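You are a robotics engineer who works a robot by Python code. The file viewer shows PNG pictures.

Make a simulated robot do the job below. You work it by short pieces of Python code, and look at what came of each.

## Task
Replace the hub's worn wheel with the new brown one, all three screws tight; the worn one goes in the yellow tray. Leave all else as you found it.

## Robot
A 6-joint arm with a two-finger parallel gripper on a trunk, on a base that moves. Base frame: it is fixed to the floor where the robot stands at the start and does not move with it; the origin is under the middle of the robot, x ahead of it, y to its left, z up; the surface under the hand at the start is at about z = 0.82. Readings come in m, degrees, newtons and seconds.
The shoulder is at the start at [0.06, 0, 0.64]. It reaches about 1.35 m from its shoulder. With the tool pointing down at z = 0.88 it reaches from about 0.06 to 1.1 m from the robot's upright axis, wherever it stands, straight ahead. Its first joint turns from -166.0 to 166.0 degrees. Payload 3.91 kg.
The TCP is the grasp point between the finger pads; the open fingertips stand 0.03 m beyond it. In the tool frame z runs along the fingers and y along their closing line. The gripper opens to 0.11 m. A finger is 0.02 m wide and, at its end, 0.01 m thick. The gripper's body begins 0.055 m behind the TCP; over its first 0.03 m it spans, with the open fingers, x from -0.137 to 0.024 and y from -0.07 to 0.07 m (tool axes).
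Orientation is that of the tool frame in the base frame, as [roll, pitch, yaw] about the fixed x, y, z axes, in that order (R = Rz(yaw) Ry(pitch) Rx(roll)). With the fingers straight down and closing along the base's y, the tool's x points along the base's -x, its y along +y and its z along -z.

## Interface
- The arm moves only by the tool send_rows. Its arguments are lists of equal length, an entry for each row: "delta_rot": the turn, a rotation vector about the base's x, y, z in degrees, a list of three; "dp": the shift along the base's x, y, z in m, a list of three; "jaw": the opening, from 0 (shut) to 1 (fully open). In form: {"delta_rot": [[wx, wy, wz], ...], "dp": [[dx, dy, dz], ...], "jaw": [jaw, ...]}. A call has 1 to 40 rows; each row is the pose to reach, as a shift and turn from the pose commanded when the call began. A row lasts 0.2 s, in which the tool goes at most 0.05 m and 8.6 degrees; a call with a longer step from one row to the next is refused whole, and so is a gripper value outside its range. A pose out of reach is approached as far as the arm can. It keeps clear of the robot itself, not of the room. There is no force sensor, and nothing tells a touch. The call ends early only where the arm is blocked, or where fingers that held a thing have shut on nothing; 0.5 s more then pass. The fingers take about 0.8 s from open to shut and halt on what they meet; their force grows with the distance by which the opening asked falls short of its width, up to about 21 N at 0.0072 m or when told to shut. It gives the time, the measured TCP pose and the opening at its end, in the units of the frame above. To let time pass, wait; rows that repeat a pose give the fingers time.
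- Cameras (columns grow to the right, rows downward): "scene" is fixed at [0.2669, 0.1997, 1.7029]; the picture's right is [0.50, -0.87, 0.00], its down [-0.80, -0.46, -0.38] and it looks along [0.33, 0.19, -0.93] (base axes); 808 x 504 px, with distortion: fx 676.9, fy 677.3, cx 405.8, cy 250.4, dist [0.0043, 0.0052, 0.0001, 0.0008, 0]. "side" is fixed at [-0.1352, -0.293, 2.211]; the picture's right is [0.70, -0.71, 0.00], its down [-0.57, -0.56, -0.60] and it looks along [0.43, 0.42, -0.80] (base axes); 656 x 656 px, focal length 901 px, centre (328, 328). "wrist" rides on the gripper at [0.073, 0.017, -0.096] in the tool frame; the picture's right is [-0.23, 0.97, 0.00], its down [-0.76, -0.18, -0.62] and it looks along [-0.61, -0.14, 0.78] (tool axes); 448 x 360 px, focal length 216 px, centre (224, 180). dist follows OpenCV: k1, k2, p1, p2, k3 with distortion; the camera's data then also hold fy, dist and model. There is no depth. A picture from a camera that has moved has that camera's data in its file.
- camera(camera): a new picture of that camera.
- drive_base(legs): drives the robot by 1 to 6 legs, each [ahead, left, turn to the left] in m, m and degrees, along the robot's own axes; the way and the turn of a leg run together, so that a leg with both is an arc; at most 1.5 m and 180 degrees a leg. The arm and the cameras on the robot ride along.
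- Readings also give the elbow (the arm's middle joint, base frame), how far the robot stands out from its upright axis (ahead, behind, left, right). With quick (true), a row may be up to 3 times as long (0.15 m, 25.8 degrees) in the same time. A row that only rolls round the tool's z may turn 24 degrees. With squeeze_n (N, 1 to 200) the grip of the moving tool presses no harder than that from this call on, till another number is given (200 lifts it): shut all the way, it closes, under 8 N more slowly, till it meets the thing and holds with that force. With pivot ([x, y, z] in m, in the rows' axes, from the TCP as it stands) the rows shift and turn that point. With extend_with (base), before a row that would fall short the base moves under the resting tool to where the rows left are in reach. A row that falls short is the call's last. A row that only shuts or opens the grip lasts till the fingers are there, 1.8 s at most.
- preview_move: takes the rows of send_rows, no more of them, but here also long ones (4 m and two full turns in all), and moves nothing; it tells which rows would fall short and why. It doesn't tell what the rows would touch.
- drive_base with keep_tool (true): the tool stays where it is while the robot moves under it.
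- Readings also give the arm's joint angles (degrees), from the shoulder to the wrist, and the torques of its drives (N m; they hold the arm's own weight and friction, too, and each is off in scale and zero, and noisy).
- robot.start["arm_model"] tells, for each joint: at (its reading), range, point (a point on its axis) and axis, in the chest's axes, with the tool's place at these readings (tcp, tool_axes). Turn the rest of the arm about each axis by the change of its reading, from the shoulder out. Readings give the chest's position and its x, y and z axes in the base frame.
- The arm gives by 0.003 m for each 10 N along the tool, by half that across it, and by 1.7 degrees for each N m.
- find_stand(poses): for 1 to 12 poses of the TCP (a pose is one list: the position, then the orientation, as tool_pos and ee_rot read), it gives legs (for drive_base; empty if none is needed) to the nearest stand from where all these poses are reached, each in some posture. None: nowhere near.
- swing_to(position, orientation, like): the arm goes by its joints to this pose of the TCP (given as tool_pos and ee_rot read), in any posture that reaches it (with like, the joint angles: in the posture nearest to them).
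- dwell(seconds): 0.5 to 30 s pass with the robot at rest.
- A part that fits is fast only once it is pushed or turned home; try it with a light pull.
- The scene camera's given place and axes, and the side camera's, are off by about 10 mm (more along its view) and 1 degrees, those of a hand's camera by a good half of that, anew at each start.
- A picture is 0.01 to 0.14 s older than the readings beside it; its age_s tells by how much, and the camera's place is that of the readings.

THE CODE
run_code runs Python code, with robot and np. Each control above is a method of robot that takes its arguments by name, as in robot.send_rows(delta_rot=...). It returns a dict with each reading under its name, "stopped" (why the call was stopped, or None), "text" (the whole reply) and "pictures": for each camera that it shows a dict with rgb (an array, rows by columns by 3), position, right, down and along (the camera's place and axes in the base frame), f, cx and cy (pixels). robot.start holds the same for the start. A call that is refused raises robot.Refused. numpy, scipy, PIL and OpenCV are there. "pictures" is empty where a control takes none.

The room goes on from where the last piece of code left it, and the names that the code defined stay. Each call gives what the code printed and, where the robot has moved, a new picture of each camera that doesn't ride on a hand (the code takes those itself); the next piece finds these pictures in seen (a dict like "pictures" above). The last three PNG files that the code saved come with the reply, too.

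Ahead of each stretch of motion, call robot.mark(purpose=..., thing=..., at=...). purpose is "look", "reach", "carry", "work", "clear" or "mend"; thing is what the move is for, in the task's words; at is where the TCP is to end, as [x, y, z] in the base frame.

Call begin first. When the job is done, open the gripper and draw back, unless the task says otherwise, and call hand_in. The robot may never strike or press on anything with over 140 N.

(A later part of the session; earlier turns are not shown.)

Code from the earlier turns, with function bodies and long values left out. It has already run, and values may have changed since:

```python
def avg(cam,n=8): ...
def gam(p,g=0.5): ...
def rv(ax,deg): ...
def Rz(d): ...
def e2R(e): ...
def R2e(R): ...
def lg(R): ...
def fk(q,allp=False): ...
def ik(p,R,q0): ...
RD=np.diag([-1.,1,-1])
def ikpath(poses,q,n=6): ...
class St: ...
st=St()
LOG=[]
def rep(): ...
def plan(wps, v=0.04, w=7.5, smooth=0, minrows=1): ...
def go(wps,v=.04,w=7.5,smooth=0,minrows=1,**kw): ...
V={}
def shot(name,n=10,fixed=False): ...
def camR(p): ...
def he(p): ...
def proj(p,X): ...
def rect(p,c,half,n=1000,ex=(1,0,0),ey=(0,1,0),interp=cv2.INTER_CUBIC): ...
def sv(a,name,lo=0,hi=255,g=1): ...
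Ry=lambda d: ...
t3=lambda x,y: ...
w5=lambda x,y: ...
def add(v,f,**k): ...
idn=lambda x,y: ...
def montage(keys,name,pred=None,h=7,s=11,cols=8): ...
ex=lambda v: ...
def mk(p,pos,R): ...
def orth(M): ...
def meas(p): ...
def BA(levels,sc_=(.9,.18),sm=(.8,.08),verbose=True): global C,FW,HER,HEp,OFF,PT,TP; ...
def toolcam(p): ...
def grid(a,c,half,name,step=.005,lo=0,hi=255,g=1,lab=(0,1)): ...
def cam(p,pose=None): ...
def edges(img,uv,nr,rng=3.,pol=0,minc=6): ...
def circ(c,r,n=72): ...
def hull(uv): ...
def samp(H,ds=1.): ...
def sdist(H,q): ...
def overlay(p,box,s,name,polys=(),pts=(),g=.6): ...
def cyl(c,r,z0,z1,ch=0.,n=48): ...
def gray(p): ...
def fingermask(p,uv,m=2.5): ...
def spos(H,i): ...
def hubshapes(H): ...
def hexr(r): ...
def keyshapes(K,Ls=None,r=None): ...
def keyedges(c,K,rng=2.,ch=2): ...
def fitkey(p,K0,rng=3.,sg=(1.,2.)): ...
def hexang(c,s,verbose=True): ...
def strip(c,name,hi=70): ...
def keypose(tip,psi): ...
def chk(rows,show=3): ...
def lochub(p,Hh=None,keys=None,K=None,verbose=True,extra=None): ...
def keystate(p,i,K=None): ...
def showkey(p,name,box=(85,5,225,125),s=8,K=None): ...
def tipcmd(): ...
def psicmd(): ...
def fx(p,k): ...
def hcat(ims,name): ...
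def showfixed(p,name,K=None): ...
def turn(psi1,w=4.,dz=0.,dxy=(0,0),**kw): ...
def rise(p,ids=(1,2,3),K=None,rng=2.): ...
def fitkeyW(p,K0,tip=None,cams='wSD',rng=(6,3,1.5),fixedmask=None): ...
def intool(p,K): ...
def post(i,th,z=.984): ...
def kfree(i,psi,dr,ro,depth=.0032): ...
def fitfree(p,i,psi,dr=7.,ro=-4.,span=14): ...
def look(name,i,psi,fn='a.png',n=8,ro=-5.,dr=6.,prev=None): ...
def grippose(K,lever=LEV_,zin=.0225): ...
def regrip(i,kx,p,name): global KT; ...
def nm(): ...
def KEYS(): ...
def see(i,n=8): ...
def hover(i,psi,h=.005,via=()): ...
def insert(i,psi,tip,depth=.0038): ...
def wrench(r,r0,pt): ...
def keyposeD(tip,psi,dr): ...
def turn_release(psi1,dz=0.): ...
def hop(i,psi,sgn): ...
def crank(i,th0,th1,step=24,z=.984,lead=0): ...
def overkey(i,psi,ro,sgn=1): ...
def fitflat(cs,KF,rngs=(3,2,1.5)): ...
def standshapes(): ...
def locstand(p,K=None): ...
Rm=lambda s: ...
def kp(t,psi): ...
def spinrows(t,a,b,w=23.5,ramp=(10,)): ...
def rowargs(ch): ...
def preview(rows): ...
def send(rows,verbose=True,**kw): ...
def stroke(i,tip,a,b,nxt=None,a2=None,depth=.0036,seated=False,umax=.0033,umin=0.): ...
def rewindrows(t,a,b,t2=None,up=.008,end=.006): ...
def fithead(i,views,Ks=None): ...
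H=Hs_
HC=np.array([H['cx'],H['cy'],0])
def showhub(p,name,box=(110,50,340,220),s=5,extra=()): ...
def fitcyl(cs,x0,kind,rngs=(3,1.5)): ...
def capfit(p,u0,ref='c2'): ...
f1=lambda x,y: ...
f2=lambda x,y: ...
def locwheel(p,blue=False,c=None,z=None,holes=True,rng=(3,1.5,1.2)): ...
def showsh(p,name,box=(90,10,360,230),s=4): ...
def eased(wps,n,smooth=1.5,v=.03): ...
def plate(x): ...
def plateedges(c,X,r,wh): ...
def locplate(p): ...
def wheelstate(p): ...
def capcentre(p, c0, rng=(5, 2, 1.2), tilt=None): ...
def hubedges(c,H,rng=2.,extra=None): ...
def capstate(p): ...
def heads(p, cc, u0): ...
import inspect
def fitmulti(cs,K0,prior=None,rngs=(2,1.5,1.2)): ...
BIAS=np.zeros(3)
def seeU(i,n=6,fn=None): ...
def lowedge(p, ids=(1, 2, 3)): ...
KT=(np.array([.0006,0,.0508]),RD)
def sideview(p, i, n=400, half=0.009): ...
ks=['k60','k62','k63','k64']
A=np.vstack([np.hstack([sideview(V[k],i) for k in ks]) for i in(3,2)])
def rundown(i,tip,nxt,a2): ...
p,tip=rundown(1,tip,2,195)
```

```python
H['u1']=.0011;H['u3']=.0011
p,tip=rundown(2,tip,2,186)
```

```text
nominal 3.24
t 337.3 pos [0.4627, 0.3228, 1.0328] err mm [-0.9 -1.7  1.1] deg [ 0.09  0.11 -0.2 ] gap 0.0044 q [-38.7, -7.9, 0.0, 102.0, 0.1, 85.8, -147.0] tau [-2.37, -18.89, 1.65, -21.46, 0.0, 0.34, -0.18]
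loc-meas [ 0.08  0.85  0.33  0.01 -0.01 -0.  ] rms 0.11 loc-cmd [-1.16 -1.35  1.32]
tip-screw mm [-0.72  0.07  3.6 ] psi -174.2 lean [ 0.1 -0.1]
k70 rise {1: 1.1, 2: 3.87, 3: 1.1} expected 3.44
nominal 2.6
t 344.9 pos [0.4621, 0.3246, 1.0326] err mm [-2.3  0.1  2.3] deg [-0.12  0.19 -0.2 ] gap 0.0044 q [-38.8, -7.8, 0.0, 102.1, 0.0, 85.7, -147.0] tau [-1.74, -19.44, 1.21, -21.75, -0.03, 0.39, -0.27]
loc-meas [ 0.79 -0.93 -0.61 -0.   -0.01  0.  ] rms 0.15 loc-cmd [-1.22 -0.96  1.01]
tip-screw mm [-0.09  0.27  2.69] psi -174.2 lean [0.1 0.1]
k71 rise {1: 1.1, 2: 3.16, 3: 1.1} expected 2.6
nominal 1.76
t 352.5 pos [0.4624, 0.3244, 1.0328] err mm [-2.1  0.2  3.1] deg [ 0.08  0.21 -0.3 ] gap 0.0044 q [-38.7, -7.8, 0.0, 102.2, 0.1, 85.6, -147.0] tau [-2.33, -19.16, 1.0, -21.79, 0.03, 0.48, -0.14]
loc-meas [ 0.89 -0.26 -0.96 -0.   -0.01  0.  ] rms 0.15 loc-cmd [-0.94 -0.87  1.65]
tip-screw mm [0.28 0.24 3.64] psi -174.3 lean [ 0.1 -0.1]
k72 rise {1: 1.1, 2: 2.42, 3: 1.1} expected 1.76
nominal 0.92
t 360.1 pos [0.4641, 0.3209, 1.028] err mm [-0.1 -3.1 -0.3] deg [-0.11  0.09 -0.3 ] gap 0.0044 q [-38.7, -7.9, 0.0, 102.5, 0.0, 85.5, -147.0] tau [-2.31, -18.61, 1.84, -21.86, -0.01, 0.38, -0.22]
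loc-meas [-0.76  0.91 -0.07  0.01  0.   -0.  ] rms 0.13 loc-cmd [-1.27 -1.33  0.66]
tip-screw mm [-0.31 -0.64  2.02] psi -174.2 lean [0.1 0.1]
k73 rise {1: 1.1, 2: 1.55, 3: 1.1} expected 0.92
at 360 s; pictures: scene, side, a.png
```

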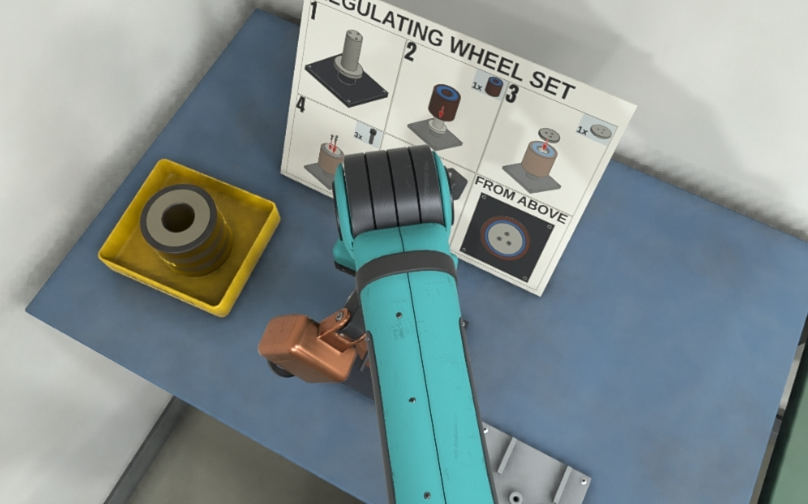

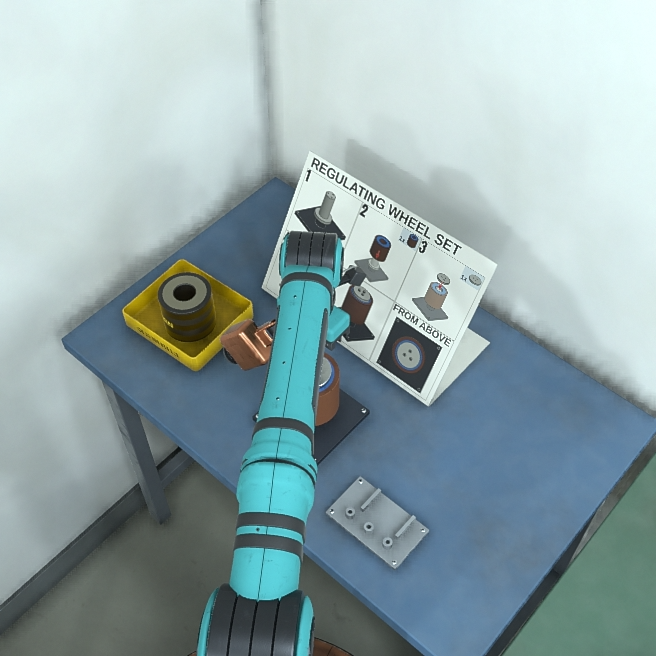

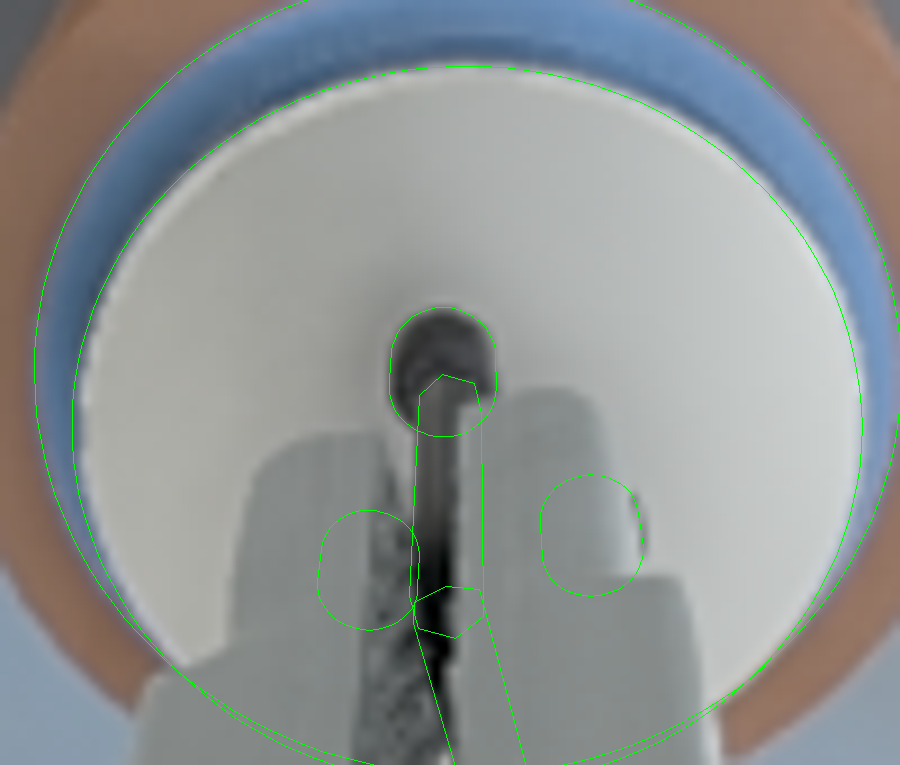

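```python
H['u2']=.00115;tip,_=keystate(p,2);pa=p
stroke(2,tip,186,-45,umax=.0041,depth=.004)
p,tip=seeU(2,8,fn='a.png')
# reference: how the heads read when they were known to be tight
Hs_=dict(H)
for k,q in V.items():
    if 'loc' in q and k in list(V.keys())[:40] and 'tp' in q and q['tp'][2]>.98 and abs(q['tp'][0]-.46)<.09 and abs(q['tp'][1]-.32)<.09:
        H.update(u1=0,u2=0,u3=0,blue=False)
        try: print(k,q['tp'],(cam(q)['position']-HC).round(3),{i:float(v) for i,v in rise(q).items()})
        except Exception as e: print(k,e)
        H.update(Hs_)
```

```text
tip-screw mm [-0.31 -0.64  1.79] psi -174.2 lean [0.1 0.1]
nominal 0.52
t 364.0 pos [0.4643, 0.3221, 1.0224] err mm [-1.2 -2.1  0.5] deg [-0.5  -0.21 -0.2 ] gap 0.0044 q [-38.8, -7.7, 0.0, 103.0, -0.4, 84.8, 84.1] tau [-3.88, -17.54, 0.83, -21.76, 0.7, -0.26, -0.27]
loc-meas [ 0.13  0.8  -0.57  0.01 -0.01 -0.  ] rms 0.12 loc-cmd [-1.25 -1.22  0.41]
tip-screw mm [ 0.22 -0.18 -4.25] psi -45.2 lean [-0.1  0.4]
k74 rise {1: 0.9, 2: 0.42, 3: 1.22} expected 0.52
k1 [0.46   0.2502 1.0362] [-0.099 -0.057  1.101] {1: 0.07, 2: 0.14, 3: 0.08}
k2 [0.4563 0.2502 1.0246] [-0.102 -0.054  1.089] {1: 0.09, 2: -0.04, 3: 0.19}
k3 [0.4549 0.2491 1.017 ] [-0.102 -0.055  1.082] {1: 0.04, 2: 0.04, 3: 0.2}
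k4 [0.4699 0.2547 1.0183] [-0.088 -0.078  1.082] {1: 0.07, 2: 0.18, 3: 0.2}
k5 [0.5061 0.2971 1.0174] [ 0.    -0.118  1.082] {1: 0.03, 2: 0.14, 3: 0.28}
k6 [0.4941 0.3512 1.0173] [ 0.08  -0.072  1.082] {1: 0.12, 2: 0.09, 3: 0.49}
k7 [0.4943 0.3517 1.0169] [ 0.08  -0.071  1.082] {1: 0.13, 2: 0.1, 3: 0.51}
k8 [0.4838 0.3561 1.0133] [ 0.071 -0.068  1.078] {1: 0.11, 2: 0.12, 3: 0.46}
k9 [0.4844 0.3559 1.013 ] [ 0.071 -0.067  1.078] {1: 0.11, 2: 0.11, 3: 0.46}
k10 [0.4871 0.3346 1.015 ] [-0.019 -0.036  1.117] {1: 0.12, 2: 0.11, 3: 3.26}
k11 [0.467  0.3527 1.0158] [-0.04  -0.018  1.117] {1: 0.32, 2: 0.4, 3: 1.42}
k12 [0.3988 0.3263 1.0152] [-0.108 -0.043  1.118] {1: 0.0, 2: 0.15, 3: 0.95}
k13 [0.4016 0.3265 1.0147] [-0.106 -0.043  1.117] {1: 0.0, 2: 0.1, 3: 1.97}
k14 [0.3988 0.3263 1.0125] [-0.107 -0.043  1.115] {1: 0.0, 2: 0.15, 3: 3.18}
k15 [0.4813 0.3402 1.0149] [-0.025 -0.029  1.118] {1: -0.07, 2: 0.7, 3: 6.38}
k16 [0.4721 0.3484 1.0444] [-0.029 -0.009  1.154] {1: 0.9, 2: 0.92, 3: 5.23}
k17 [0.4742 0.3478 1.0261] [-0.026 -0.009  1.136] {1: 0.3, 2: 0.84, 3: 6.57}
k18 [0.4718 0.3464 1.041 ] [-0.037 -0.022  1.143] {1: 0.12, 2: 0.53, 3: 4.18}
k19 [0.4866 0.3336 1.0361] [-0.037  0.026  1.139] {1: 0.61, 2: 0.66, 3: 4.17}
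k20 [0.4864 0.3345 1.0323] [-0.037  0.026  1.136] {1: 0.81, 2: 0.34, 3: 3.82}
k21 [0.4865 0.3336 1.0276] [-0.037  0.026  1.131] {1: 1.36, 2: 0.57, 3: 4.01}
k22 [0.4862 0.3417 1.0262] [-0.04   0.022  1.129] {1: 0.14, 2: 0.46, 3: 3.78}
k23 [0.4838 0.3482 1.0279] [-0.041  0.016  1.129] {1: 0.3, 2: 0.47, 3: 3.73}
k24 [0.4793 0.3542 1.0267] [-0.041  0.01   1.129] {1: 1.38, 2: 0.26, 3: 3.64}
k25 [0.4693 0.3706 1.0224] [-0.029  0.006  1.13 ] {1: 2.37, 2: 0.82, 3: 4.23}
k26 [0.4028 0.357  1.0158] [-0.105 -0.013  1.117] {1: 0.55, 2: 0.15, 3: 3.51}
k27 [0.4816 0.3618 1.0147] [-0.026 -0.008  1.117] {1: 1.69, 2: 0.51, 3: 3.22}
at 364 s; pictures: scene, side, a.png
```

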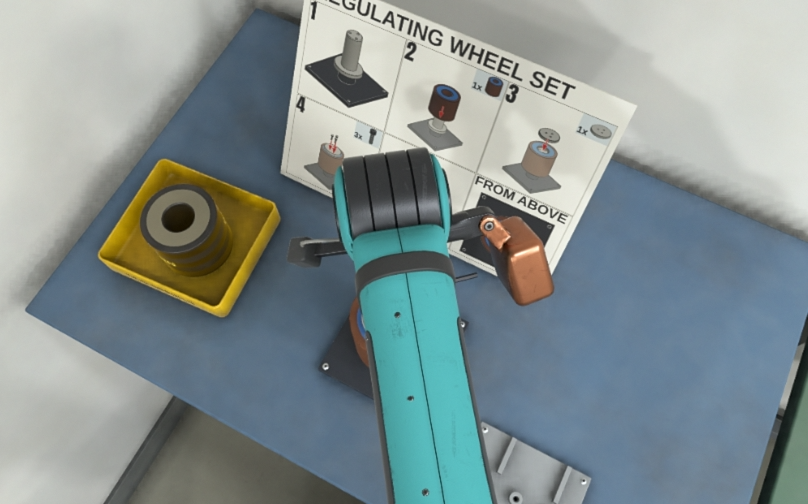

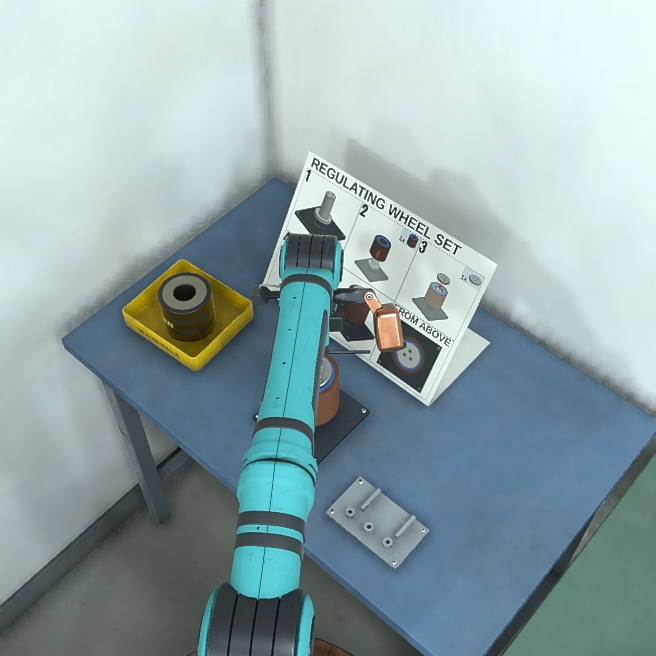

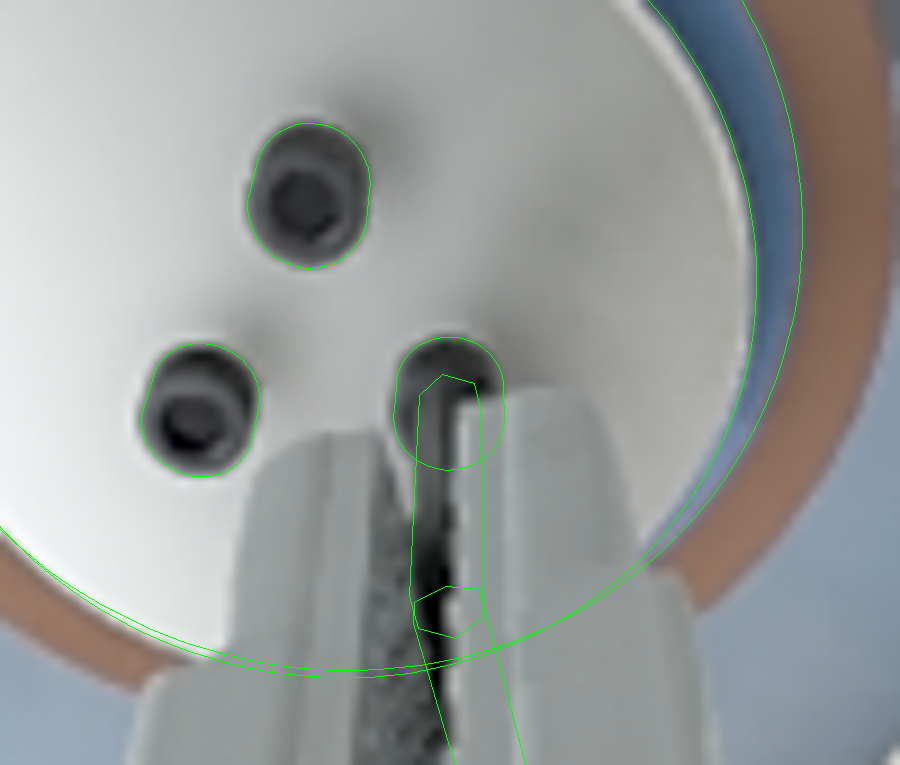

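```python
def feel(i,a,b,step=23.,lim=.0048):
    n=int(np.ceil((a-b)/step-1e-6));robot.mark(purpose='work',thing='screw',at=st.p.tolist())
    for x in np.linspace(a,b,n+1)[1:]:
        dz=(b-a)/n/360*.001;t=tipcmd()+[0,0,dz]
        send([kp(t,x+(a-b)/n/2),kp(t,x)] if (a-b)/n>23.5 else [kp(t,x)],verbose=False);H['u%d'%i]=max(0,H['u%d'%i]+dz);r=st.r
        print('psi',round(x),'gap',r['finger_gap'],'tau7',r['joint torques'][6],'yaw err',lg(e2R(r['ee_rot'])@st.R.T)[2].round(2),'t',r['clock'])
        if r['finger_gap']>lim: return x,True
    return b,False
x,hit=feel(2,-45,-122,step=26)
p,tip=seeU(2,8,fn='a.png')
```

```text
psi -71 gap 0.0044 tau7 -0.23 yaw err -0.23 t 364.9
psi -96 gap 0.0044 tau7 -0.25 yaw err -0.27 t 365.9
psi -122 gap 0.0044 tau7 -0.1 yaw err 0.0 t 366.9
loc-meas [-0.33  0.79 -0.65  0.01  0.   -0.  ] rms 0.11 loc-cmd [-1.6  -1.4   0.52]
tip-screw mm [-0.19 -0.37 -4.14] psi -122.0 lean [-0.1  0.4]
k75 rise {1: 1.39, 2: 0.61, 3: 1.1} expected 0.31
at 367 s; pictures: scene, side, a.png
```

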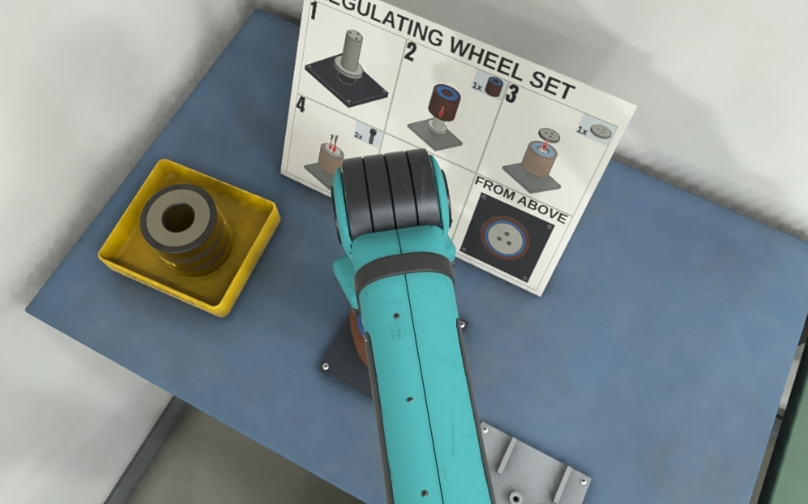

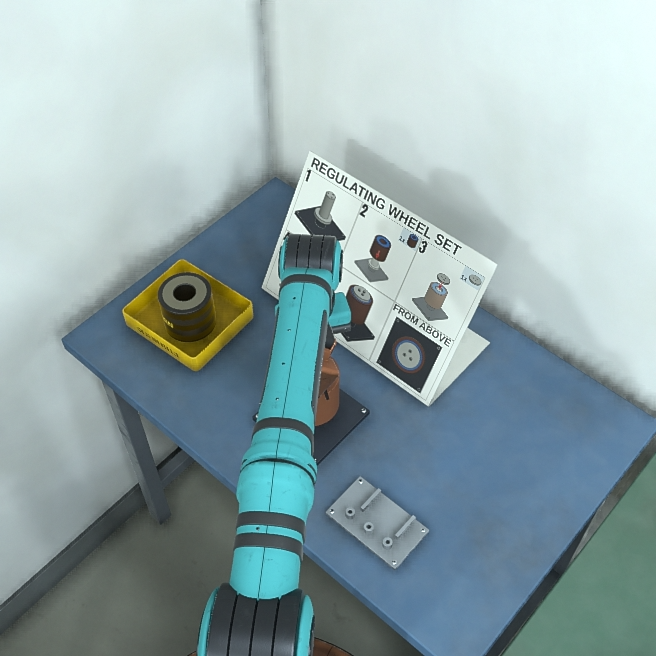

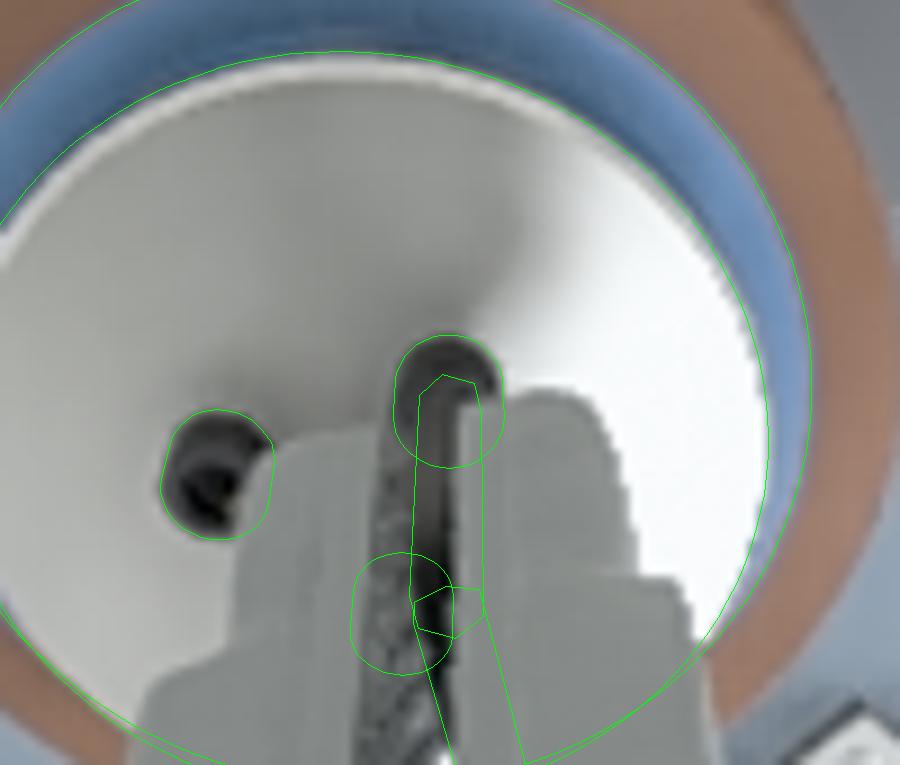

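```python
def setin(i,tip,a,depth=.004,more=22):
    t=tipcmd()+spos(H,i)+BIAS-tip
    rows=[kp(t+[0,0,.0018],a),kp(t+[0,0,.0002],a),kp(t-[0,0,.0018],a-1),kp(t-[0,0,depth],a-4),kp(t-[0,0,depth],a-10),kp(t-[0,0,depth],a-more)]
    robot.mark(purpose='work',thing='screw',at=rows[-1][0].tolist());send(rows);H['u%d'%i]=max(0,H['u%d'%i]-(more-6)/360*.001);return a-more
rows=rewindrows(tipcmd(),-122,63,end=.007)
robot.mark(purpose='work',thing='screw',at=rows[-1][0].tolist());send(rows)
p,tip=seeU(2,8)
a=setin(2,tip,63);p,tip=seeU(2,8)
if st.r['finger_gap']<.0048: x,hit=feel(2,a,-120)
p,tip=seeU(2,8,fn='a.png')
```

```text
t 369.5 pos [0.4639, 0.3246, 1.0295] err mm [-1.5 -0.6  0.9] deg [ 0.05  0.31 -0.4 ] gap 0.0044 q [-38.7, -7.7, 0.0, 102.3, 0.1, 85.5, -23.9] tau [-1.26, -19.52, 1.05, -22.12, 0.11, 0.15, -0.2]
loc-meas [-0.51 -0.38 -0.42 -0.01  0.01  0.  ] rms 0.1 loc-cmd [-1.74 -0.98  0.5 ]
tip-screw mm [-0.69  0.43  2.84] psi 62.7 lean [0.3 0. ]
k76 rise {1: 0.51, 2: -0.33, 3: 1.04} expected 0.31
t 371.3 pos [0.4643, 0.3229, 1.0239] err mm [-1.9 -1.7  2.1] deg [0.02 0.28 0.2 ] gap 0.0044 q [-38.5, -7.6, 0.0, 102.7, 0.2, 85.0, -2.7] tau [-0.09, -16.84, 1.63, -20.41, -0.79, -0.15, -0.16]
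loc-meas [-0.44  0.74 -0.78  0.01  0.01 -0.  ] rms 0.13 loc-cmd [-1.58 -1.08  2.09]
tip-screw mm [ 0.23 -0.04 -2.37] psi 41.2 lean [ 0.3 -0. ]
k77 rise {1: 0.55, 2: -0.68, 3: 0.76} expected 0.26
psi 18 gap 0.0044 tau7 -0.13 yaw err -0.2 t 372.2
psi -5 gap 0.0044 tau7 -0.25 yaw err -0.3 t 373.0
psi -28 gap 0.0044 tau7 -0.22 yaw err 0.3 t 373.8
psi -51 gap 0.0044 tau7 -0.18 yaw err -0.2 t 374.7
psi -74 gap 0.0044 tau7 -0.24 yaw err -0.1 t 375.6
psi -97 gap 0.0044 tau7 -0.17 yaw err 0.2 t 376.4
psi -120 gap 0.0045 tau7 -0.09 yaw err 0.1 t 377.5
loc-meas [-0.04  0.54 -0.73  0.01 -0.   -0.  ] rms 0.11 loc-cmd [-1.9  -1.28  0.81]
tip-screw mm [-0.07 -0.45 -3.84] psi -119.8 lean [0.2 0.2]
k78 rise {1: 1.32, 2: 0.56, 3: 1.1} expected 0.0
at 378 s; pictures: scene, side, a.png
```

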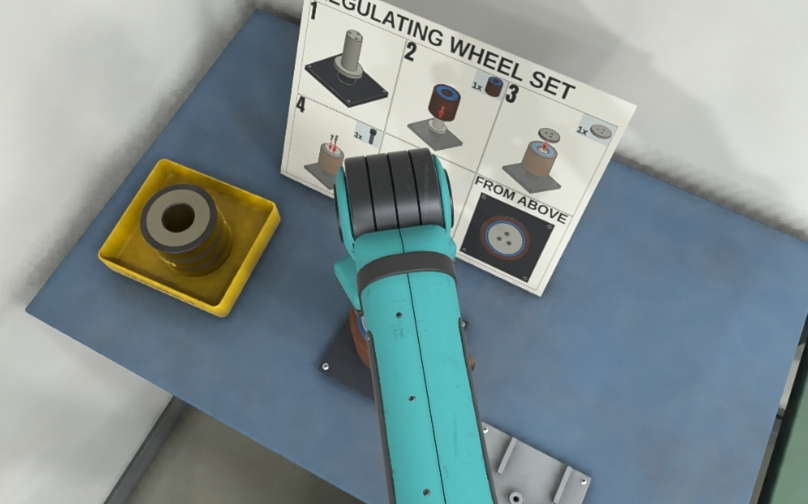

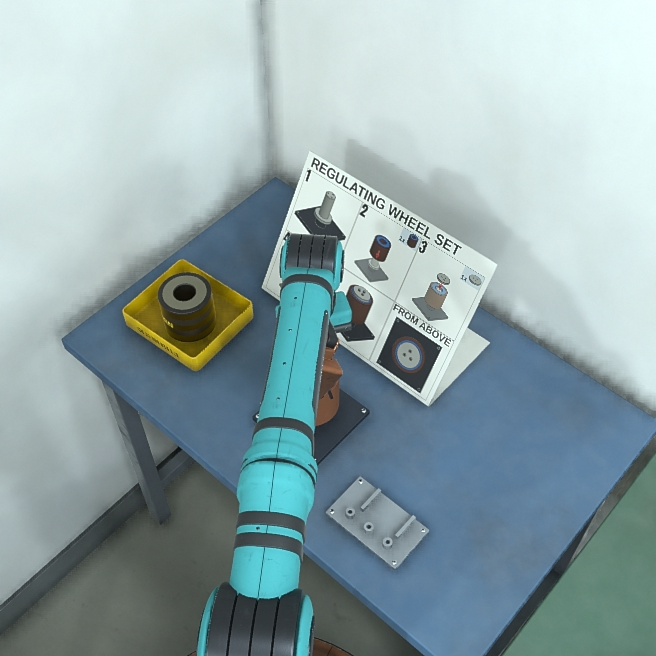

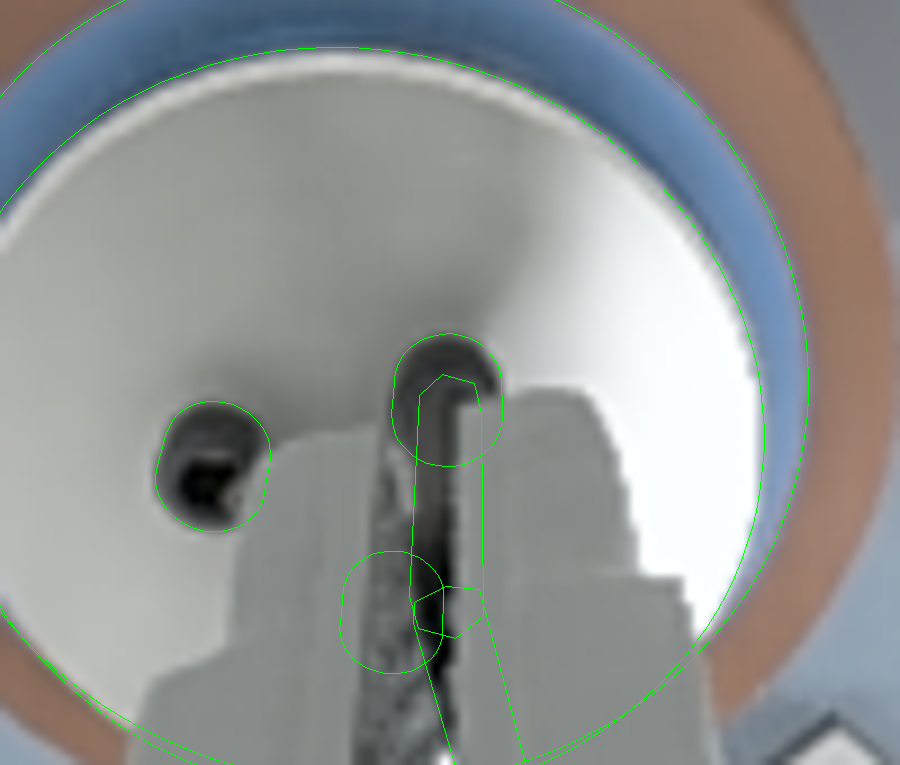

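```python
ks=['k73','k74','k75','k78']
A=np.vstack([np.hstack([sideview(V[k],2) for k in ks]),np.hstack([sideview(V[k],i) for k,i in(('k76',2),('k77',2),('k76',3),('k76',1))])])
for z in range(-4,14,2):
    y=int(200-(z-5)/9*200)
    for o in(0,400):
        if 0<=y<400: A[o+y,::6]=(0,255,0) if z else (255,0,0)
sv(A,'a.png',0,150,.7)
hcat([overlay(toolcam(V[k]),(185,100,255,200),8,None,[]) for k in('k75','k78','k76')],'b.png')
for l in LOG[-32:]:
    r=l[2];print(r['clock'],round(np.degrees(np.arctan2(-l[1][1,0],-l[1][0,0]))),r['finger_gap'],r['joint torques'])
```

```text
254.1 63 0.0711 [-0.79, -18.87, 1.36, -22.97, -0.36, 0.2, -0.24]
254.9 63 0.084 [-2.0, -17.83, 1.44, -21.95, -0.04, 0.13, -0.18]
259.3 93 0.0186 [-2.23, 2.79, 0.74, -21.62, -0.15, 0.29, -0.13]
260.6 93 0.0145 [-1.51, 2.32, 1.77, -20.64, -0.01, 0.17, -0.19]
261.3 93 0.0045 [-1.14, 1.95, 0.86, -21.32, -0.19, 0.25, -0.22]
266.4 -165 0.0044 [-0.72, -18.13, 0.86, -20.98, -0.02, 0.35, -0.14]
271.0 -120 0.0044 [0.28, -15.46, 1.57, -17.29, -0.66, 1.13, -0.24]
274.8 -174 0.0044 [-1.98, -17.08, 1.31, -21.96, 0.05, 0.37, -0.27]
282.4 -174 0.0044 [-2.33, -16.28, 1.37, -21.79, 0.03, 0.31, -0.13]
290.0 -174 0.0044 [-1.95, -16.24, 1.65, -21.03, 0.04, 0.38, -0.19]
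298.2 -165 0.0044 [-1.3, -18.39, 1.51, -21.56, 0.16, 0.34, -0.05]
306.1 -174 0.0044 [-0.32, -19.79, 0.69, -21.91, 0.04, 0.45, -0.11]
313.7 -174 0.0044 [-1.84, -18.66, 1.21, -20.78, 0.03, 0.23, -0.19]
321.5 -174 0.0044 [-1.37, -18.25, 1.28, -20.72, 0.19, 0.3, -0.13]
329.5 -165 0.0044 [-1.91, -19.36, 1.1, -20.87, 0.05, 0.42, -0.13]
337.3 -174 0.0044 [-2.37, -18.89, 1.65, -21.46, 0.0, 0.34, -0.18]
344.9 -174 0.0044 [-1.74, -19.44, 1.21, -21.75, -0.03, 0.39, -0.27]
352.5 -174 0.0044 [-2.33, -19.16, 1.0, -21.79, 0.03, 0.48, -0.14]
360.1 -174 0.0044 [-2.31, -18.61, 1.84, -21.86, -0.01, 0.38, -0.22]
364.0 -45 0.0044 [-3.88, -17.54, 0.83, -21.76, 0.7, -0.26, -0.27]
364.9 -71 0.0044 [-3.09, -19.17, 1.51, -22.83, 0.68, -0.12, -0.23]
365.9 -96 0.0044 [-2.28, -18.11, 1.25, -21.66, 0.8, -0.1, -0.25]
366.9 -122 0.0044 [-1.03, -18.05, 1.12, -21.43, 0.04, 0.16, -0.1]
369.5 63 0.0044 [-1.26, -19.52, 1.05, -22.12, 0.11, 0.15, -0.2]
371.3 41 0.0044 [-0.09, -16.84, 1.63, -20.41, -0.79, -0.15, -0.16]
372.2 18 0.0044 [0.07, -15.92, 1.37, -20.58, -0.85, -0.9, -0.13]
373.0 -5 0.0044 [-0.16, -16.56, 0.82, -20.64, -0.72, -0.26, -0.25]
373.8 -28 0.0044 [-0.03, -16.61, 1.57, -20.59, -0.92, -0.7, -0.22]
374.7 -51 0.0044 [-0.28, -17.06, 1.32, -20.38, -1.14, -0.12, -0.18]
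375.6 -74 0.0044 [-1.17, -17.41, 1.13, -20.08, -0.16, -0.32, -0.24]
376.4 -97 0.0044 [-1.07, -15.44, 1.91, -19.07, -0.19, -0.89, -0.17]
377.5 -120 0.0045 [-1.21, -16.65, 1.25, -20.88, -0.45, -1.09, -0.09]
at 378 s; pictures: a.png, b.png
```

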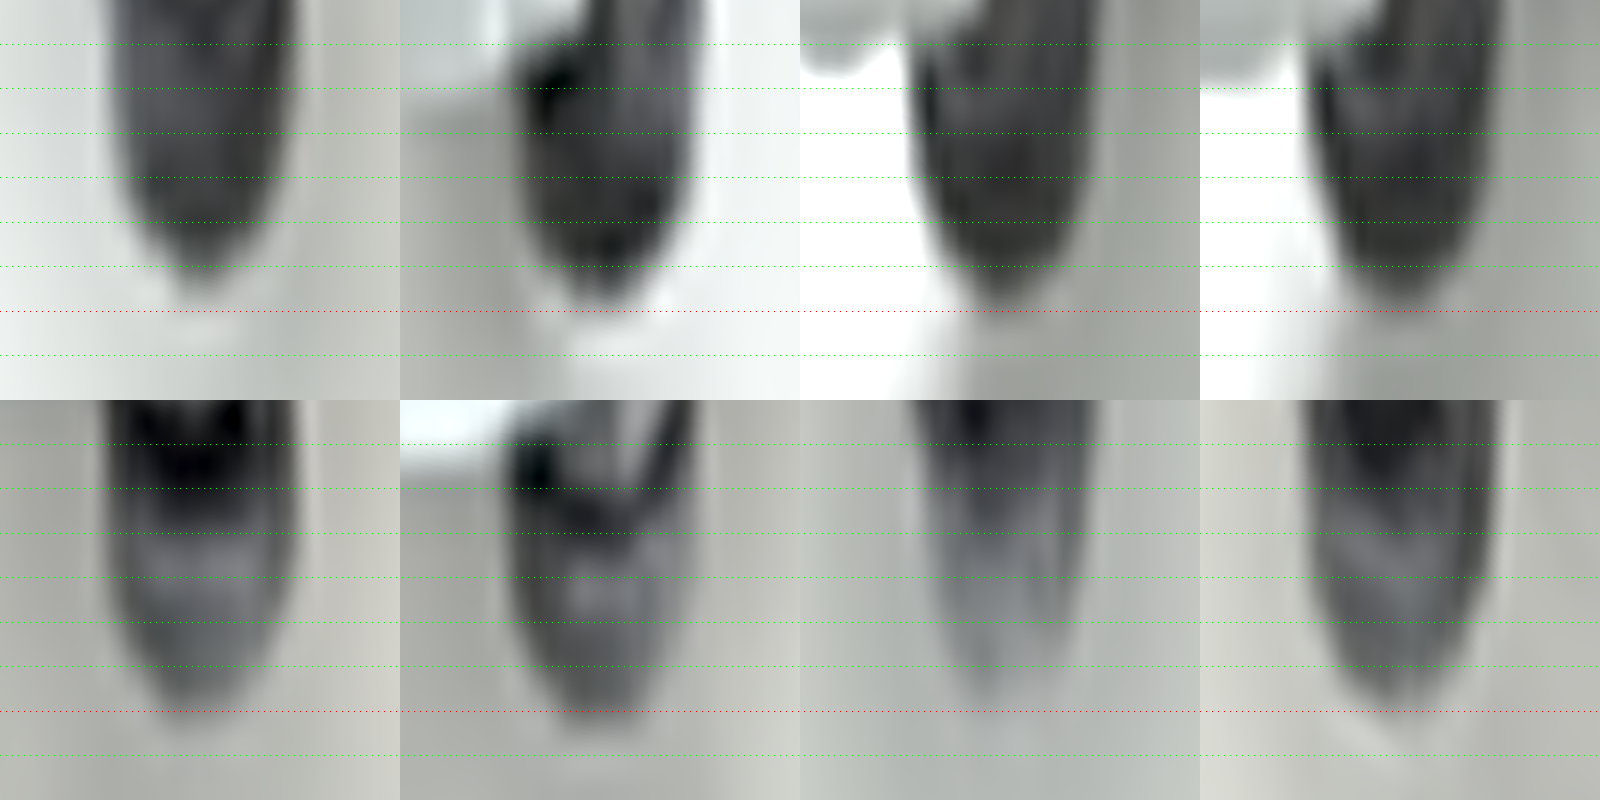

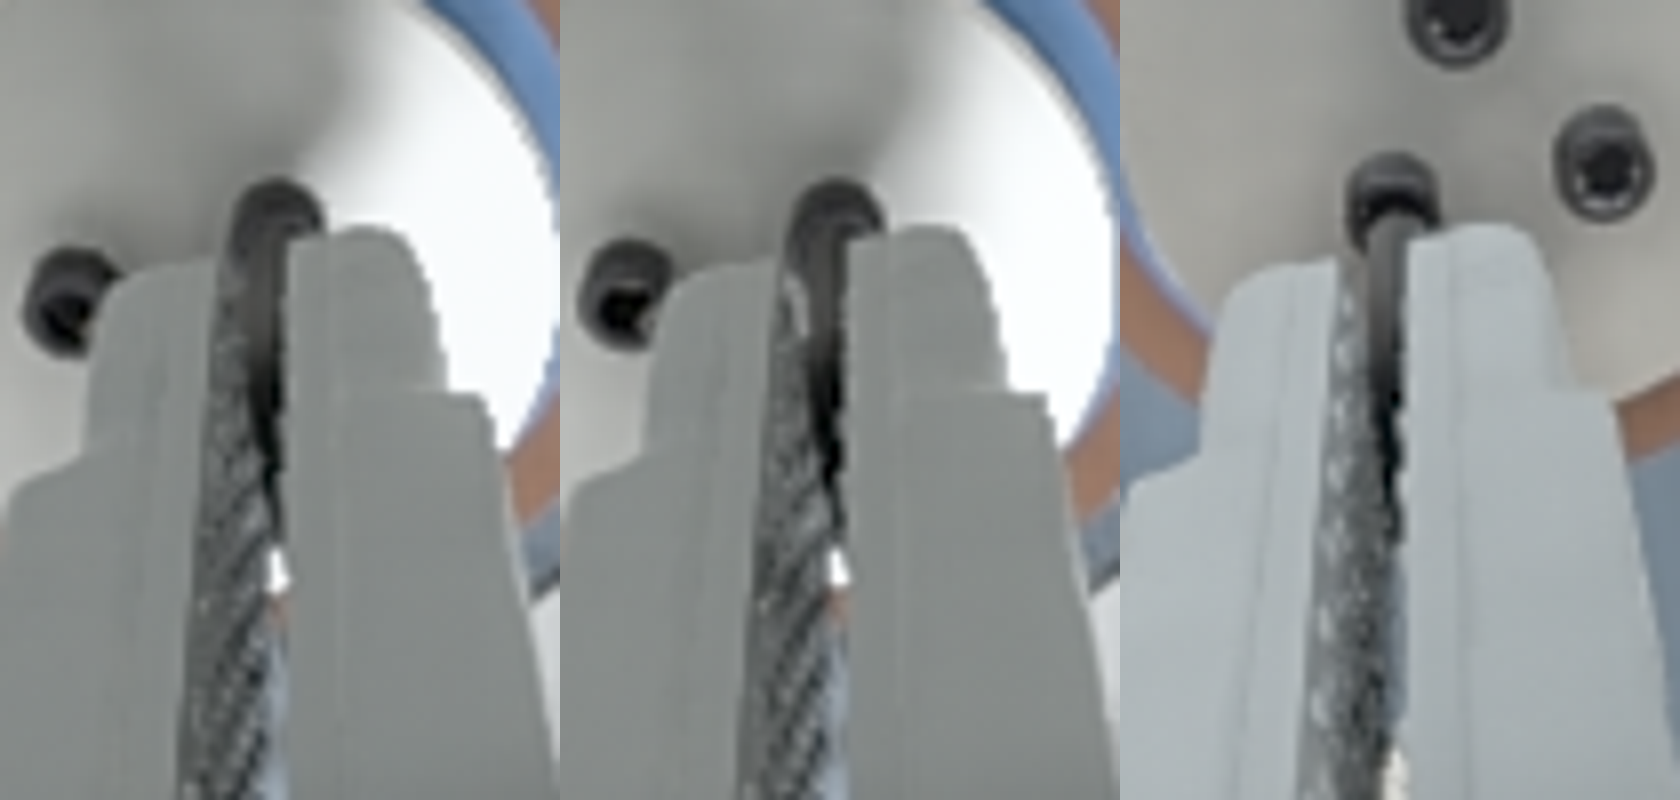

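```python
rows=rewindrows(tipcmd(),-120,63,end=.007)
robot.mark(purpose='work',thing='screw',at=rows[-1][0].tolist());send(rows)
p,tip=seeU(2,8)
a=setin(2,tip,63,more=18);p,tip=seeU(2,8)
if st.r['finger_gap']<.0048: x,hit=feel(2,a,-47)
p,tip=seeU(2,8,fn='a.png')
```

```text
t 380.1 pos [0.4655, 0.3245, 1.0289] err mm [-0.5 -0.3  0.5] deg [-0.27  0.14  0.  ] gap 0.0044 q [-38.8, -7.5, 0.0, 102.0, -0.1, 85.6, -24.2] tau [-1.4, -19.72, 1.06, -22.32, -0.16, 0.18, -0.12]
loc-meas [-0.36  0.25 -0.09  0.    0.01 -0.  ] rms 0.08 loc-cmd [-1.1   0.13  1.11]
tip-screw mm [0.85 0.91 3.47] psi 63.0 lean [0.1 0.2]
k79 rise {1: 0.3, 2: -0.58, 3: 0.97} expected 0.0
t 381.9 pos [0.4635, 0.3223, 1.0244] err mm [-1.9 -1.4  3.5] deg [ 0.   -0.14  0.1 ] gap 0.0044 q [-38.6, -7.9, 0.0, 102.9, -0.1, 84.7, -6.5] tau [-1.74, -14.81, 1.18, -17.26, -0.17, 0.24, -0.16]
loc-meas [-0.08 -0.09  0.06  0.    0.01 -0.  ] rms 0.09 loc-cmd [-1.66 -2.04  3.66]
tip-screw mm [-0.37 -1.96 -1.45] psi 45.2 lean [-0.1  0. ]
k80 rise {1: 0.59, 2: -0.6, 3: 0.91} expected 0.0
psi 22 gap 0.0044 tau7 -0.26 yaw err 0.2 t 382.6
psi -1 gap 0.0044 tau7 -0.18 yaw err 0.1 t 383.4
psi -24 gap 0.0044 tau7 -0.2 yaw err 0.4 t 384.2
psi -47 gap 0.0044 tau7 -0.3 yaw err 0.1 t 385.0
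loc-meas [-0.77 -0.19 -0.47  0.    0.    0.  ] rms 0.1 loc-cmd [-1.2  -0.66  2.24]
tip-screw mm [-0.14 -0.28 -3.13] psi -46.9 lean [ 0.2 -0.3]
k81 rise {1: 1.03, 2: 0.23, 3: 1.33} expected 0.0
at 385 s; pictures: scene, side, a.png
```

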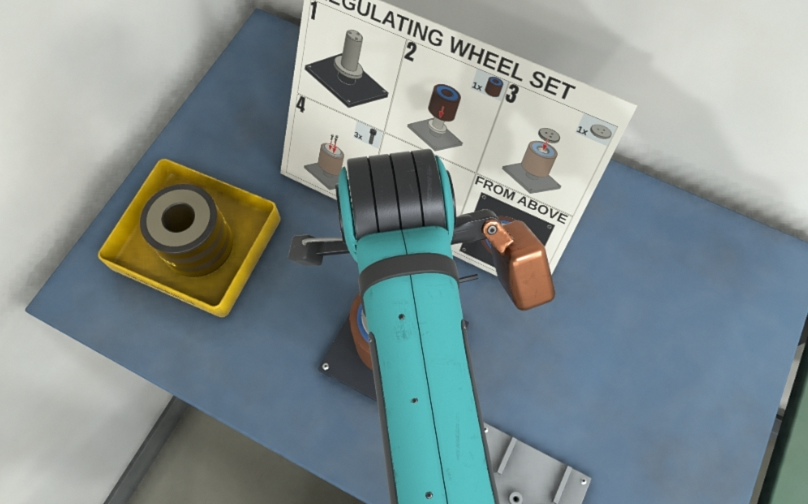

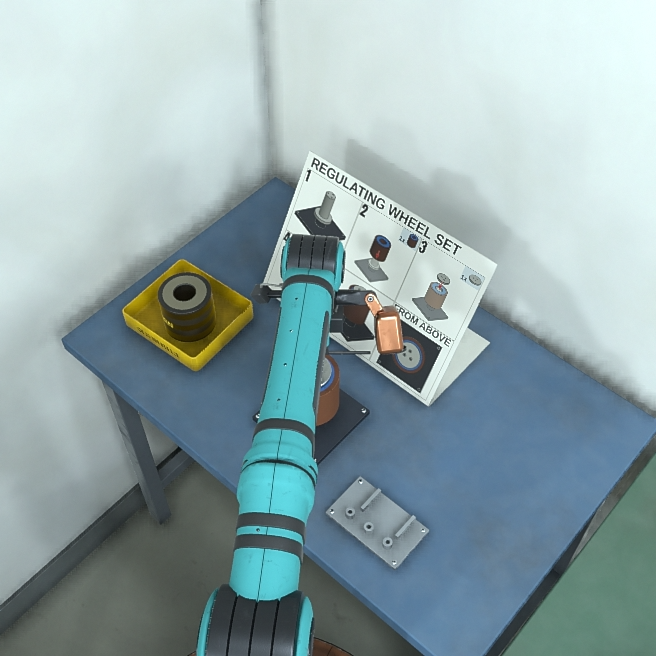

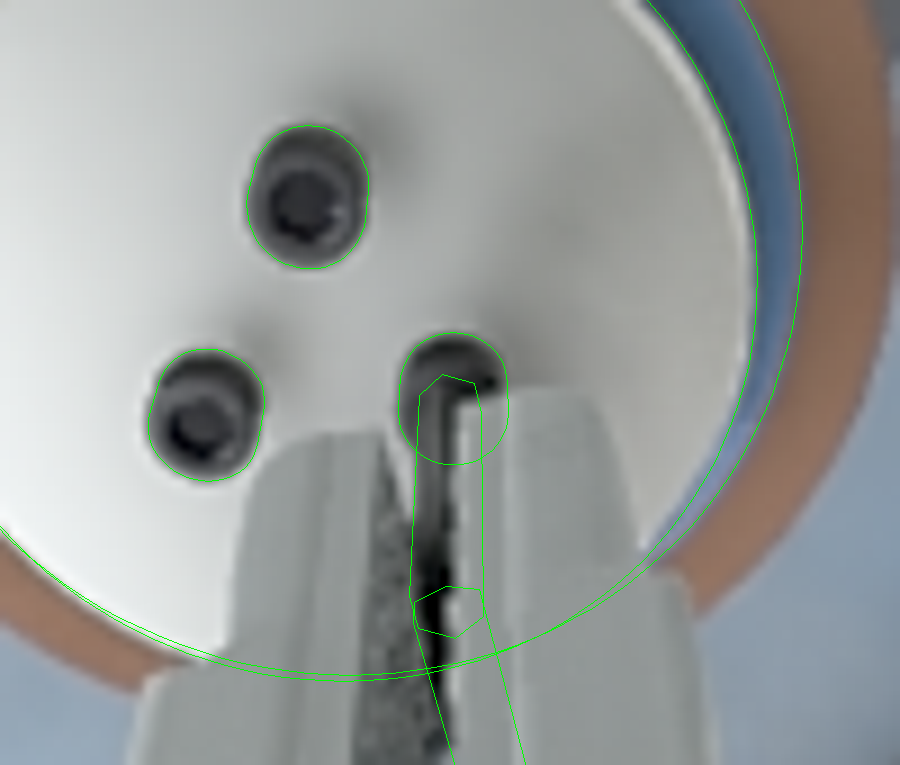

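```python
free=[l[2] for l in LOG if l[2]['clock'] in(369.5,380.1)]
f0=dict(free[0]);f0['joint torques']=np.mean([f['joint torques'] for f in free],0)
for l in LOG[-19:]:
    r=l[2];print(r['clock'],round(np.degrees(np.arctan2(-l[1][1,0],-l[1][0,0]))),r['finger_gap'],'z',r['tool_pos'][2],'cmd',l[0].round(4),wrench(r,f0,spos(H,2)).round(1),r['joint torques'][6])
p['scene']=avg('scene',4);p['side']=avg('side',4)
a_,B_=p['loc'];Kw=(a_+B_@KT[0],B_@KT[1]);ims=[]
for k,box in(('S',(435,255,495,300)),('D',(320,330,380,375))):
    c=fx(p,k);ims.append(overlay(c,box,14,None,[hull(proj(c,X)) for X in list(keyshapes(Kw).values())+[hubshapes(H)['s2']]]))
hcat(ims,'a.png')
hcat([overlay(toolcam(V[k]),(200,108,240,148),10,None,[hull(proj(toolcam(V[k]),keyshapes(KT)['short']))]) for k in('k60','k76','k79','k80')],'b.png')
```

```text
364.0 -45 0.0044 z 1.0224 cmd [0.4655 0.3242 1.0219] [ 0.6 -3.5  1.9] -0.27
364.9 -71 0.0044 z 1.0224 cmd [0.4653 0.3241 1.0218] [ 0.9 -2.9 -0.4] -0.23
365.9 -96 0.0044 z 1.0218 cmd [0.465  0.3241 1.0217] [ 1.1 -3.1  1.7] -0.25
366.9 -122 0.0044 z 1.0217 cmd [0.4648 0.3241 1.0216] [ 0.  -0.2  1.8] -0.1
369.5 63 0.0044 z 1.0295 cmd [0.4654 0.3252 1.0286] [ 0.2 -0.4  0.2] -0.2
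371.3 41 0.0044 z 1.0239 cmd [0.4662 0.3246 1.0218] [-2.8  1.5  4. ] -0.16
372.2 18 0.0044 z 1.0238 cmd [0.4663 0.3244 1.0217] [-5.2 -0.1  4.9] -0.13
373.0 -5 0.0044 z 1.0243 cmd [0.4664 0.3242 1.0217] [-3.   1.   3.9] -0.25
373.8 -28 0.0044 z 1.0244 cmd [0.4663 0.3239 1.0216] [-4.7  0.6  4.4] -0.22
374.7 -51 0.0044 z 1.0242 cmd [0.4662 0.3238 1.0215] [-3.5  2.5  3.9] -0.18
375.6 -74 0.0044 z 1.0242 cmd [0.4659 0.3237 1.0215] [-1.7 -0.8  4.4] -0.24
376.4 -97 0.0044 z 1.0238 cmd [0.4657 0.3236 1.0214] [-3.5 -2.   7.2] -0.17
377.5 -120 0.0045 z 1.0227 cmd [0.4655 0.3237 1.0214] [-4.8 -1.8  4.3] -0.09
380.1 63 0.0044 z 1.0289 cmd [0.466  0.3248 1.0284] [-0.2  0.4 -0.2] -0.12
381.9 45 0.0044 z 1.0244 cmd [0.4654 0.3237 1.0209] [-0.1  0.4  9. ] -0.16
382.6 22 0.0044 z 1.0243 cmd [0.4655 0.3235 1.0208] [-0.1 -0.   9.1] -0.26
383.4 -1 0.0044 z 1.0233 cmd [0.4655 0.3233 1.0208] [-1.6  1.8  5.8] -0.18
384.2 -24 0.0044 z 1.0235 cmd [0.4655 0.3231 1.0207] [-0.2  2.9  7.2] -0.2
385.0 -47 0.0044 z 1.0231 cmd [0.4653 0.3229 1.0206] [-2.9  1.9  3.9] -0.3
at 385 s; pictures: a.png, b.png
```

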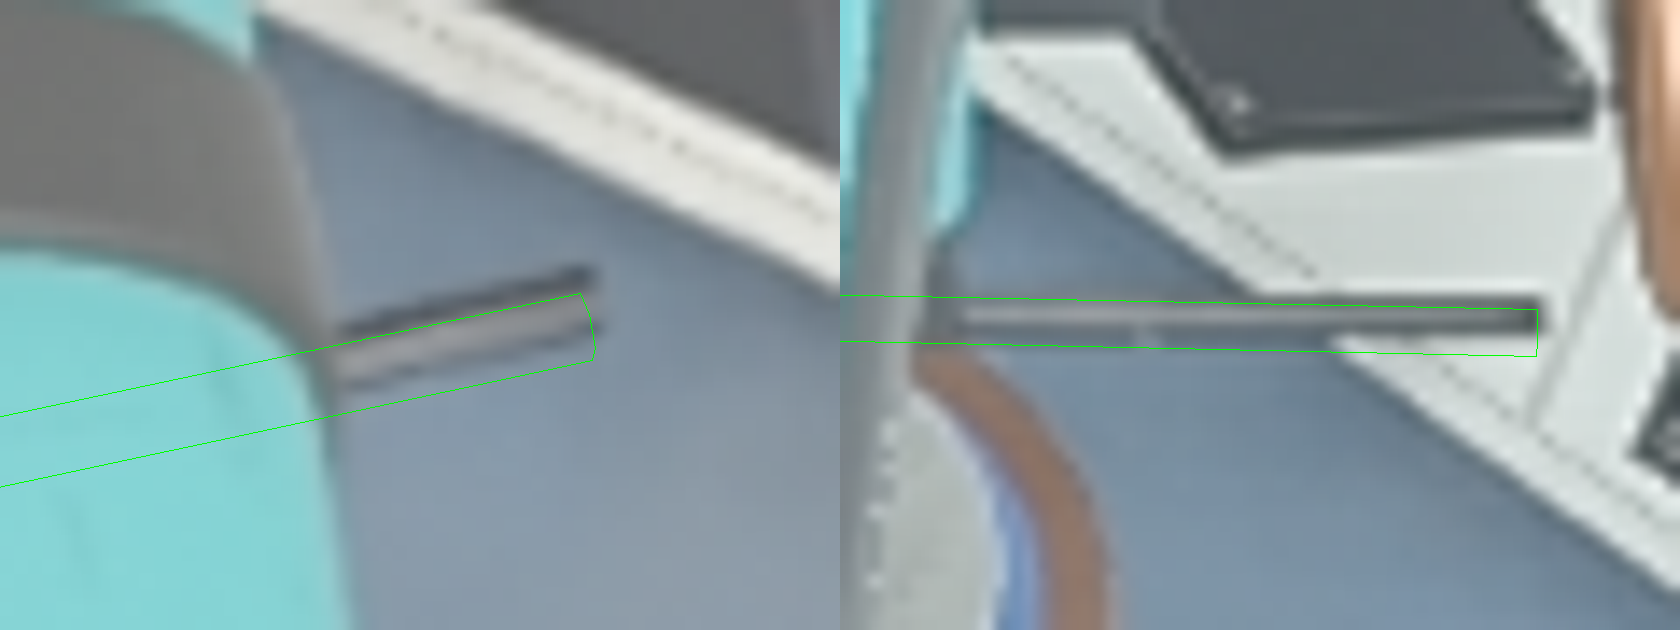

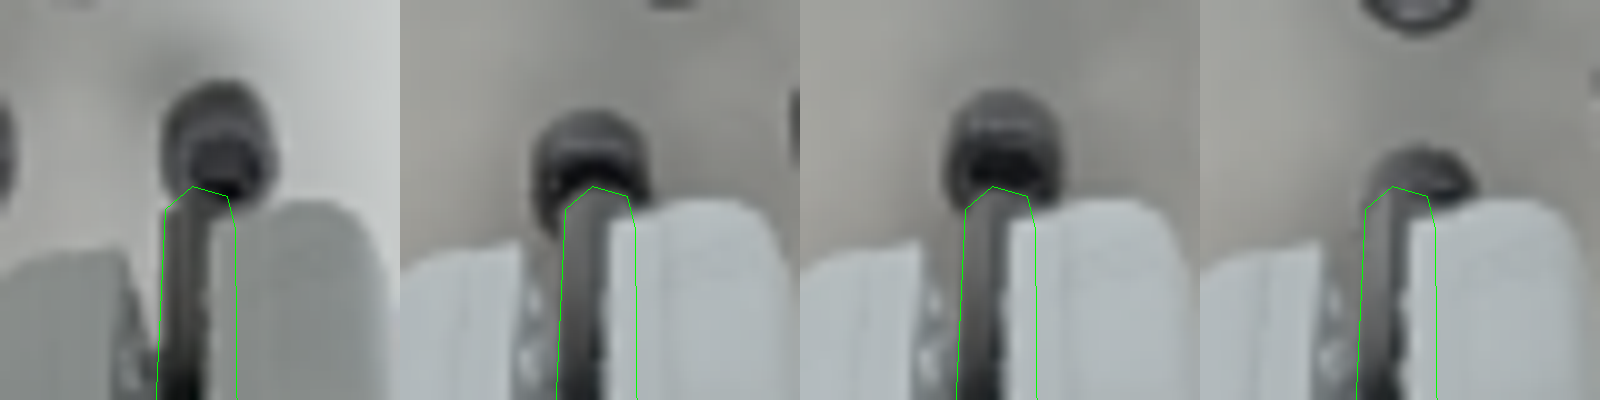

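```python
KT=(np.array([.00085,0,.0496]),RD);BIAS=np.array([0,-.0002,0])
def feel(i,a,b,step=23.,lim=.0048,d0=(0,0,0)):
    n=int(np.ceil((a-b)/step-1e-6));robot.mark(purpose='work',thing='screw',at=st.p.tolist());d0=np.array(d0,float)
    for x in np.linspace(a,b,n+1)[1:]:
        dz=(b-a)/n/360*.001;t=tipcmd()+[0,0,dz]+d0;d0=d0*0
        send([kp(t,x+(a-b)/n-8),kp(t,x)],verbose=False);H['u%d'%i]=max(0,H['u%d'%i]+dz);r=st.r;F=wrench(r,f0,spos(H,i))
        print('psi',round(x),'gap',r['finger_gap'],'tau7',r['joint torques'][6],'yaw err',lg(e2R(r['ee_rot'])@st.R.T)[2].round(2),'z',r['tool_pos'][2],'F',F.round(1))
        if r['finger_gap']>lim: return x,True
    return b,False
x,hit=feel(2,-47,-122,step=25,d0=(-.0004,.0003,-.0006))
p,tip=seeU(2,8,fn='a.png')
```

```text
psi -72 gap 0.0049 tau7 0.08 yaw err 0.5 z 1.0227 F [-0.4 -0.8  1.5]
loc-meas [-0.29  0.21 -1.3   0.    0.   -0.  ] rms 0.13 loc-cmd [-0.76 -0.39  1.04]
tip-screw mm [-0.03 -0.03 -3.8 ] psi -71.5 lean [-0.1  0.2]
k82 rise {1: 1.18, 2: 0.32, 3: 1.3} expected 0.0
at 386 s; pictures: scene, side, a.png
```

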